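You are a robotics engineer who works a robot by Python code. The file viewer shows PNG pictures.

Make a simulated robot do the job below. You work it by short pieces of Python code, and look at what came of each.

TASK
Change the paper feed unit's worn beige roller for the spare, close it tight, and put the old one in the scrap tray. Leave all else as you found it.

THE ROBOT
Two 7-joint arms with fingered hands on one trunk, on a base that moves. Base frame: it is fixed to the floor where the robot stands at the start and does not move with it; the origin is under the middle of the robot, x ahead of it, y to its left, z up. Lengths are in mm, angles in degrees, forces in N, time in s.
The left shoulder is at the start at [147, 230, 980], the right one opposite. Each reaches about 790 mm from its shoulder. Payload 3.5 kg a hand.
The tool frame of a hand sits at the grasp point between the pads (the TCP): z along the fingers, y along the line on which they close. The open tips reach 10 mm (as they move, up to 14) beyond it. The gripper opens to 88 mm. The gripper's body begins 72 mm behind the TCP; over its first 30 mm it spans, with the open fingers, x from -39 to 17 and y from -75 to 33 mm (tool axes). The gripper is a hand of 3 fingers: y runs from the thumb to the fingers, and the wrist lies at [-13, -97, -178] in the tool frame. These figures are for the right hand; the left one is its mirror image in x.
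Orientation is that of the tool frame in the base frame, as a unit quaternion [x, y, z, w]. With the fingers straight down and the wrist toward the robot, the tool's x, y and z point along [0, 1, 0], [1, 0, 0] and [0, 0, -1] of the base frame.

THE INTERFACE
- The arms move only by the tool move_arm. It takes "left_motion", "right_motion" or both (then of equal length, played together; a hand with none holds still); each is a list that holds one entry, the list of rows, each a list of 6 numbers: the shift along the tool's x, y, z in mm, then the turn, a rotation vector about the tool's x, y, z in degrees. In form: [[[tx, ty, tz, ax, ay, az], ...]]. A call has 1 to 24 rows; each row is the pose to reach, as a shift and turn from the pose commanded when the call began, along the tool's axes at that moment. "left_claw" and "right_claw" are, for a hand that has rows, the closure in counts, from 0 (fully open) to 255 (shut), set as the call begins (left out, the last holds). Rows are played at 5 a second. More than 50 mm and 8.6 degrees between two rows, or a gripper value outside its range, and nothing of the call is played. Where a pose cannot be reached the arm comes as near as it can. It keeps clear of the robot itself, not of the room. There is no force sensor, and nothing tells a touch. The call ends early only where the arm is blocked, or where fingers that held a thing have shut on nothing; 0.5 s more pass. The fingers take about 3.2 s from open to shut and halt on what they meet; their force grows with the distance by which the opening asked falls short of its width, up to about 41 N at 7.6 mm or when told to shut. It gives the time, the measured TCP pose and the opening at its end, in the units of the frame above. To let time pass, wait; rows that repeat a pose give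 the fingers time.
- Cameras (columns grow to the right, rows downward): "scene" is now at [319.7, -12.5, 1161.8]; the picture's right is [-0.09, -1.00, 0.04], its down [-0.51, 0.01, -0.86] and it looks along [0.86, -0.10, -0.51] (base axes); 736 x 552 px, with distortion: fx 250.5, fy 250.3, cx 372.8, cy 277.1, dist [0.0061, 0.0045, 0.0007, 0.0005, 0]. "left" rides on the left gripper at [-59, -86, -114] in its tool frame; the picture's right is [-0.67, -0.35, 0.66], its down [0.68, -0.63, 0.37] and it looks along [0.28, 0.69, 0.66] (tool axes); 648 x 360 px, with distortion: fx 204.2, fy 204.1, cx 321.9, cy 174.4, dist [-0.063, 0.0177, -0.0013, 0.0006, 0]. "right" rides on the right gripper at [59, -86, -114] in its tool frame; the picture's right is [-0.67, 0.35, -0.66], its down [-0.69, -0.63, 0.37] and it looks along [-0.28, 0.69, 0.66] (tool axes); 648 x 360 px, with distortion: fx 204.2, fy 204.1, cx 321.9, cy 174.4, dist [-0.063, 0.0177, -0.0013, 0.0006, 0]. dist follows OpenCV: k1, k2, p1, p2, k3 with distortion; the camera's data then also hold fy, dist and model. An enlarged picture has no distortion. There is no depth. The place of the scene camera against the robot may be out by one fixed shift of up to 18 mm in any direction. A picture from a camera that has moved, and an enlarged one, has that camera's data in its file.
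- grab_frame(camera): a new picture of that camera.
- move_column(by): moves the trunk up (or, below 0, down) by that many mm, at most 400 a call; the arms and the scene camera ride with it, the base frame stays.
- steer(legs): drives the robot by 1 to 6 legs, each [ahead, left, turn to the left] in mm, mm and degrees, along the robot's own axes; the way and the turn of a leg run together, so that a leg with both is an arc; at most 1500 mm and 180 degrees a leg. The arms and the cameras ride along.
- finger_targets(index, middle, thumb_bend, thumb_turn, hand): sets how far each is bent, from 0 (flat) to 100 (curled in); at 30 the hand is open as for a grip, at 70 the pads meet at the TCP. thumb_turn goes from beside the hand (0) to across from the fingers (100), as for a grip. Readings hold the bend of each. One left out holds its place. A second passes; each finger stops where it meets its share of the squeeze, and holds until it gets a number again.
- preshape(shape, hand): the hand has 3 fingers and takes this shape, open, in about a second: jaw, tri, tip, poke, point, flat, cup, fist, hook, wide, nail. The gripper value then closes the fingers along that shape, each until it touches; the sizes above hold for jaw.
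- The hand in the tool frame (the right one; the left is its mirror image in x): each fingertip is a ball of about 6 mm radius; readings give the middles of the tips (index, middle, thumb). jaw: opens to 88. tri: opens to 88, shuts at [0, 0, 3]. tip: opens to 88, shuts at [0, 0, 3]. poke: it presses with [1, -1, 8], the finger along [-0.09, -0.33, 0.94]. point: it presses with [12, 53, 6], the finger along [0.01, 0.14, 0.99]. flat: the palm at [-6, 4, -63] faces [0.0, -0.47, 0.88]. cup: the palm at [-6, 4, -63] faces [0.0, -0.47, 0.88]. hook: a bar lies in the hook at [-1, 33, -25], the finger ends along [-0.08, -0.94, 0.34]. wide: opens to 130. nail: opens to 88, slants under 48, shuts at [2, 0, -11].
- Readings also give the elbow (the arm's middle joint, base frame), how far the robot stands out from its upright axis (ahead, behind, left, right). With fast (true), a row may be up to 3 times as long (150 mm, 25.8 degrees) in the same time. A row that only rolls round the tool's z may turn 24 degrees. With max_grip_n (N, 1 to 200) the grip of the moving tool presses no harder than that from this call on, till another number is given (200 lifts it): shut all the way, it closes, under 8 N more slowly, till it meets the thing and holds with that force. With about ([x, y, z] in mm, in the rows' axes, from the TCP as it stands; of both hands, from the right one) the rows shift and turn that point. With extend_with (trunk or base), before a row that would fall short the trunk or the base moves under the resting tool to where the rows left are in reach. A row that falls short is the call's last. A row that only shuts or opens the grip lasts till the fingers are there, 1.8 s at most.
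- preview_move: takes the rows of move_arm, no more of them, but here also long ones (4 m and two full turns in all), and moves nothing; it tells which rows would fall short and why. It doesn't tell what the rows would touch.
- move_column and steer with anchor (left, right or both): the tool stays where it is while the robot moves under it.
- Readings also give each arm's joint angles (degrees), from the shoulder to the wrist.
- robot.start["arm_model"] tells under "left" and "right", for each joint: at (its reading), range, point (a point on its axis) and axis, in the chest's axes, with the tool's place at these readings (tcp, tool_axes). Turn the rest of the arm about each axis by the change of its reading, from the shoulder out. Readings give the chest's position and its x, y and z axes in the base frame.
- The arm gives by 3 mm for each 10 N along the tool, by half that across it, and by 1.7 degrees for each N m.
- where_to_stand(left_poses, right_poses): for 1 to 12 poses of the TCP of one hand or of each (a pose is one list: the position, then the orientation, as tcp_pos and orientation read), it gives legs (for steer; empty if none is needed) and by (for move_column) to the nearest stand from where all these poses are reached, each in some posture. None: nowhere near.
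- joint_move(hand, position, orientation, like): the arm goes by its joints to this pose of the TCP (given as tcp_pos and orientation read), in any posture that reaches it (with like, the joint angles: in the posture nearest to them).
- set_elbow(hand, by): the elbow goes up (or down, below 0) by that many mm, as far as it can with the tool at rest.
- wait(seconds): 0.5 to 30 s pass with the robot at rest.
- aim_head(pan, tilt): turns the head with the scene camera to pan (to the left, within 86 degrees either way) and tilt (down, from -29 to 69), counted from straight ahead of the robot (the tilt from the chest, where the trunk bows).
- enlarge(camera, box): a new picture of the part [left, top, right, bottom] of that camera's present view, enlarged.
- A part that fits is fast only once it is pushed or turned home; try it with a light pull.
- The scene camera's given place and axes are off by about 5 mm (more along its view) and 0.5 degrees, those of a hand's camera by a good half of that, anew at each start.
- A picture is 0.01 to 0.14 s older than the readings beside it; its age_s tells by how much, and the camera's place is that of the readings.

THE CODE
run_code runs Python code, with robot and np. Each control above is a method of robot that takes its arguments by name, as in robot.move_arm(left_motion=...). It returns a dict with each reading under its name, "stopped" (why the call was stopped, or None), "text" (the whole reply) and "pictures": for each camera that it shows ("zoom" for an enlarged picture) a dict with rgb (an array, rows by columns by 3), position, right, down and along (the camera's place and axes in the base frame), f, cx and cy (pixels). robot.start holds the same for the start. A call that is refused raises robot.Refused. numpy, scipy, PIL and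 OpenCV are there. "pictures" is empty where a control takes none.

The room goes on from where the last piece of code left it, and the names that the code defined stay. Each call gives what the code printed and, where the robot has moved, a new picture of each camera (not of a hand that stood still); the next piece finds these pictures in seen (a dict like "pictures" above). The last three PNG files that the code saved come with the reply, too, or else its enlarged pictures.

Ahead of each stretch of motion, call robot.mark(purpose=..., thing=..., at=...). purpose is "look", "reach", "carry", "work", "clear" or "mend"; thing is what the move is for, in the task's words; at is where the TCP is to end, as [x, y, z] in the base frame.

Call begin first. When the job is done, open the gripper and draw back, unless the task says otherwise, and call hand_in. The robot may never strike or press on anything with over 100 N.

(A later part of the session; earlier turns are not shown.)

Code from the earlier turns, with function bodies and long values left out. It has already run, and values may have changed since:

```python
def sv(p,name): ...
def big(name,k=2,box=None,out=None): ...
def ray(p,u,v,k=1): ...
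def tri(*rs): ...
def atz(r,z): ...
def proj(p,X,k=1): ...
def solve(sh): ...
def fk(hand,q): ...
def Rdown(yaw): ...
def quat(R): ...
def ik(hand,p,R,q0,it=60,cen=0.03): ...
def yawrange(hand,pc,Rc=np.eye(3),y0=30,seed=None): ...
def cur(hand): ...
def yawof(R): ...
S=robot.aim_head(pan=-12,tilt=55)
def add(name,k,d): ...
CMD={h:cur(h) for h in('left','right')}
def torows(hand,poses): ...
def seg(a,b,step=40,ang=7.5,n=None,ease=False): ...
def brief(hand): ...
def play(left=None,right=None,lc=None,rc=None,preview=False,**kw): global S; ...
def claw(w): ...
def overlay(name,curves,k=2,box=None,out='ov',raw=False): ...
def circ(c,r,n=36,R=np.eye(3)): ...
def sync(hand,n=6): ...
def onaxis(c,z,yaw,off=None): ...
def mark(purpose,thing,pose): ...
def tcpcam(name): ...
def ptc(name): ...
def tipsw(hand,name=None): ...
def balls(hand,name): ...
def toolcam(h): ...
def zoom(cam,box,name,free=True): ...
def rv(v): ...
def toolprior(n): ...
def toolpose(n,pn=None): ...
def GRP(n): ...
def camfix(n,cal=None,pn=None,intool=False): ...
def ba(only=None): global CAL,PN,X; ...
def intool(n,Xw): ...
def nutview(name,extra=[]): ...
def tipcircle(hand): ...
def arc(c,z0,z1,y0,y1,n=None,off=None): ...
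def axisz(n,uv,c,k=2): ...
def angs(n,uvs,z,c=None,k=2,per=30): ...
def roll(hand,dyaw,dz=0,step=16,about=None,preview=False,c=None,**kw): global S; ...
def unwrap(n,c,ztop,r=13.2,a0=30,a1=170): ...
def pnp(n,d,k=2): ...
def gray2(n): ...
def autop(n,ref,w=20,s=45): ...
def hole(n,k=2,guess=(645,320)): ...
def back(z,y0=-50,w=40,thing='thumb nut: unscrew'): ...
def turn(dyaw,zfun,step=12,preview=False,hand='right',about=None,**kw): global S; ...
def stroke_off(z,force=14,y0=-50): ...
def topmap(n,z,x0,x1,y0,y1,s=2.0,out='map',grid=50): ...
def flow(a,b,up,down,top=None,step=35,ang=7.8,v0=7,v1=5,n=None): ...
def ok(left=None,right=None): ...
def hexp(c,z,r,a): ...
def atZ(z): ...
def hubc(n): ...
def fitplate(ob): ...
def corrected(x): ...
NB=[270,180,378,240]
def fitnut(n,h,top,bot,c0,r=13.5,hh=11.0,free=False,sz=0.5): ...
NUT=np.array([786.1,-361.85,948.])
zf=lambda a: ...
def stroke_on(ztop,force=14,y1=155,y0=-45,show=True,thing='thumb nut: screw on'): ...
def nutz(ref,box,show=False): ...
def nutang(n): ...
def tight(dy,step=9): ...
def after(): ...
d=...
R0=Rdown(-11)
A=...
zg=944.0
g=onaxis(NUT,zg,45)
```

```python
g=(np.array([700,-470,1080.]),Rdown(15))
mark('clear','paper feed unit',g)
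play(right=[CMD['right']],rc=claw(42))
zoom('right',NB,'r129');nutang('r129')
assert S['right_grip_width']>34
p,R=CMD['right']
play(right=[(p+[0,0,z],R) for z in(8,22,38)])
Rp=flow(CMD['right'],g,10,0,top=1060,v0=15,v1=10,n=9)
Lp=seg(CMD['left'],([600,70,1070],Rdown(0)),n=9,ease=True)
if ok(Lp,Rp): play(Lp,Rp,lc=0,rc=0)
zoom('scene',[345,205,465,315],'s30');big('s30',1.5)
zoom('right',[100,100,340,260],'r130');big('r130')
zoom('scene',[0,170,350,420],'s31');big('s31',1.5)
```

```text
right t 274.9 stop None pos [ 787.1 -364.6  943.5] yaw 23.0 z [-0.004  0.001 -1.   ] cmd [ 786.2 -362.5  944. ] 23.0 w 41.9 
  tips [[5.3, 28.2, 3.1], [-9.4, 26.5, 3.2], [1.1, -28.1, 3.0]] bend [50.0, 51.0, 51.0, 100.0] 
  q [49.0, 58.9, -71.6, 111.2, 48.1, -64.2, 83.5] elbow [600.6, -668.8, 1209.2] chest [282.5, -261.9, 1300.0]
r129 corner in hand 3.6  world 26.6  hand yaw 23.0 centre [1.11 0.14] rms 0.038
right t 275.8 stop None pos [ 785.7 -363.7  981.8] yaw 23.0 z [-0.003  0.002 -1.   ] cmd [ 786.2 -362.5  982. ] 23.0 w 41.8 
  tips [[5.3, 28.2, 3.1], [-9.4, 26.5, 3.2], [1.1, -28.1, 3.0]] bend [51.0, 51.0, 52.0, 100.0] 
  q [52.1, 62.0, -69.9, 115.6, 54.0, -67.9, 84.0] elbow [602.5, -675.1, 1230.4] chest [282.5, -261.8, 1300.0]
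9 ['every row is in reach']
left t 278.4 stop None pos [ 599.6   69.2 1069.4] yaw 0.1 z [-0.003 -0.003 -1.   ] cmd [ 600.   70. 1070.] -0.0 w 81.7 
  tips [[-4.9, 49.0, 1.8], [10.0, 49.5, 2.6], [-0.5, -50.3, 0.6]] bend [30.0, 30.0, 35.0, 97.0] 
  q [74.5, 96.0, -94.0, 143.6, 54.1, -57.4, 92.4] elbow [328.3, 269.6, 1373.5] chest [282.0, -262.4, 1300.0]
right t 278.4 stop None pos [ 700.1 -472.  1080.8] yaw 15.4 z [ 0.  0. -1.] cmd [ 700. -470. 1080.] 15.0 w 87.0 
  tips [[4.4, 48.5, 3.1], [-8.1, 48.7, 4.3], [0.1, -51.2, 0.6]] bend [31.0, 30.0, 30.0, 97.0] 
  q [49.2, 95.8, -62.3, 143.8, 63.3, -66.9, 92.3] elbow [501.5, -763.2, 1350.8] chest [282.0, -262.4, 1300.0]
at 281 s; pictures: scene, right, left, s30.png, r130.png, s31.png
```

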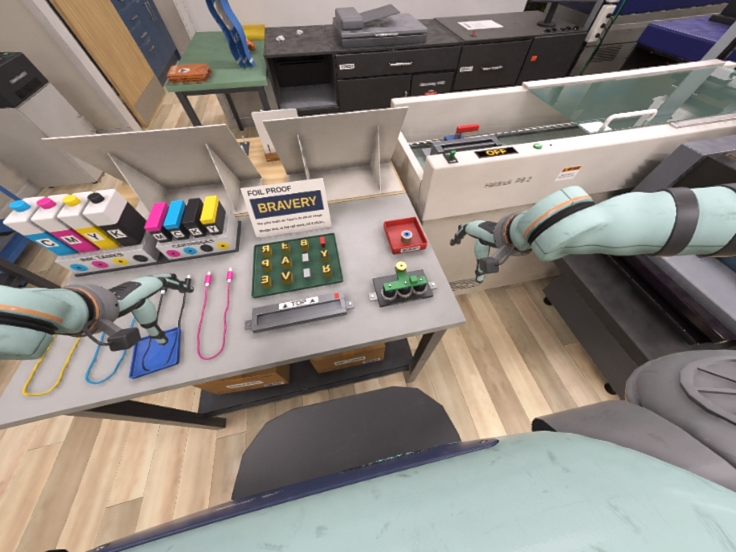

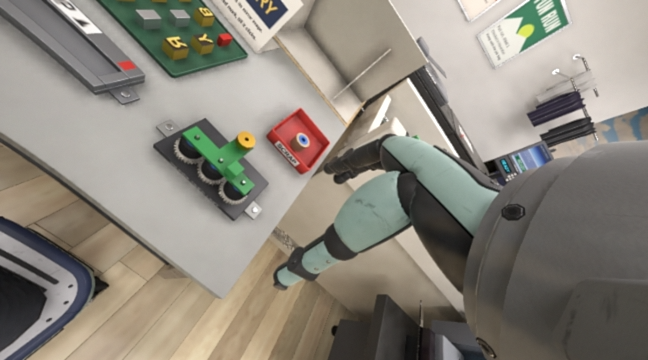

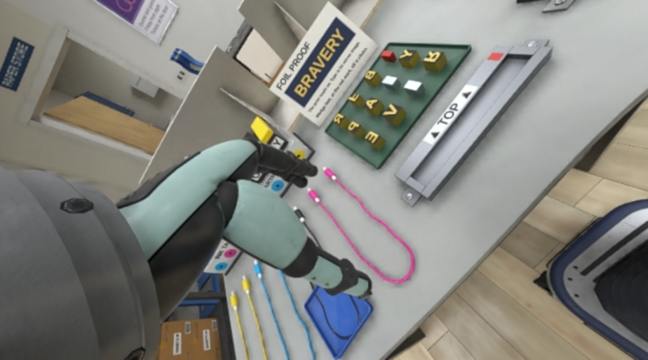

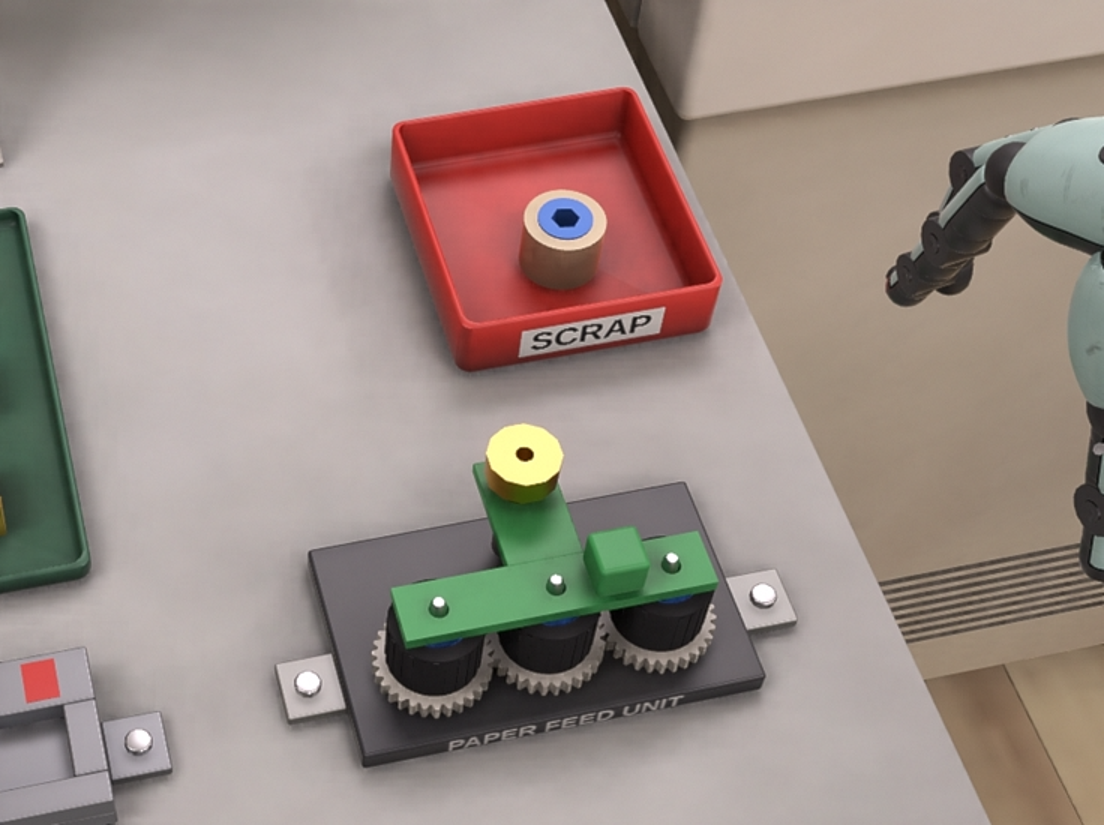

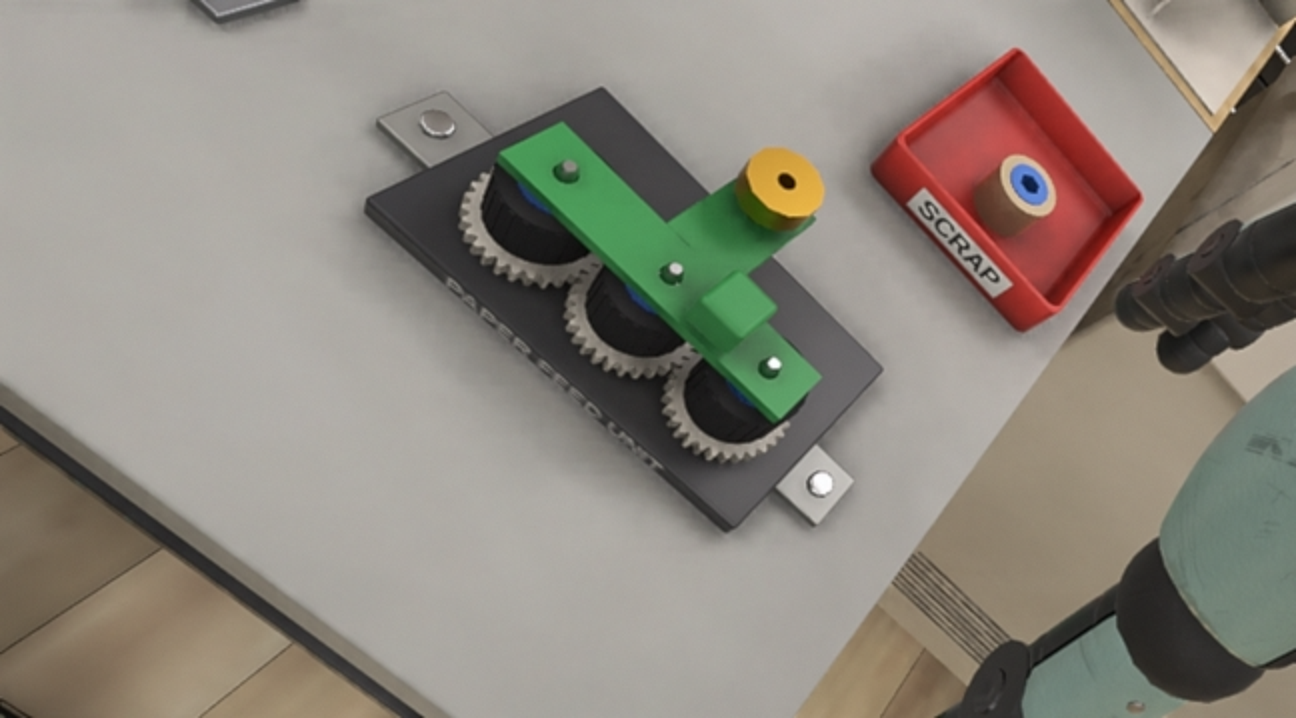

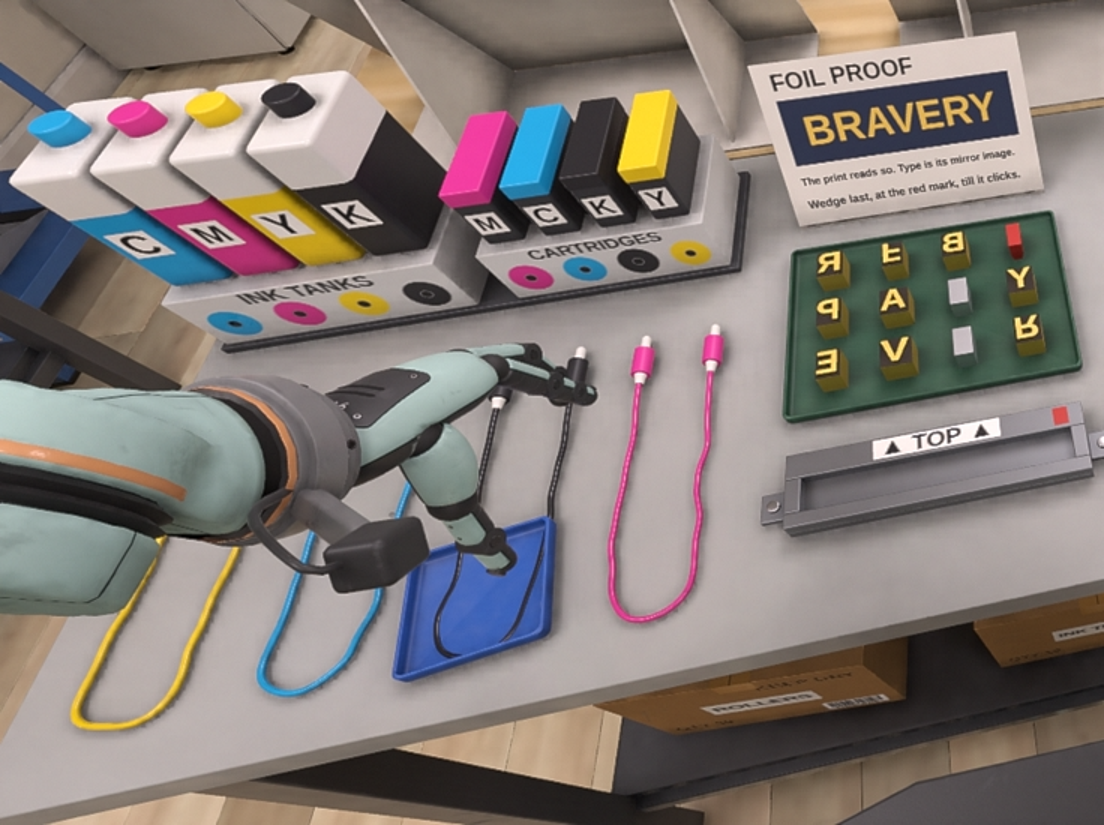

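Request:
hand_in()

```text
Handed in.
```

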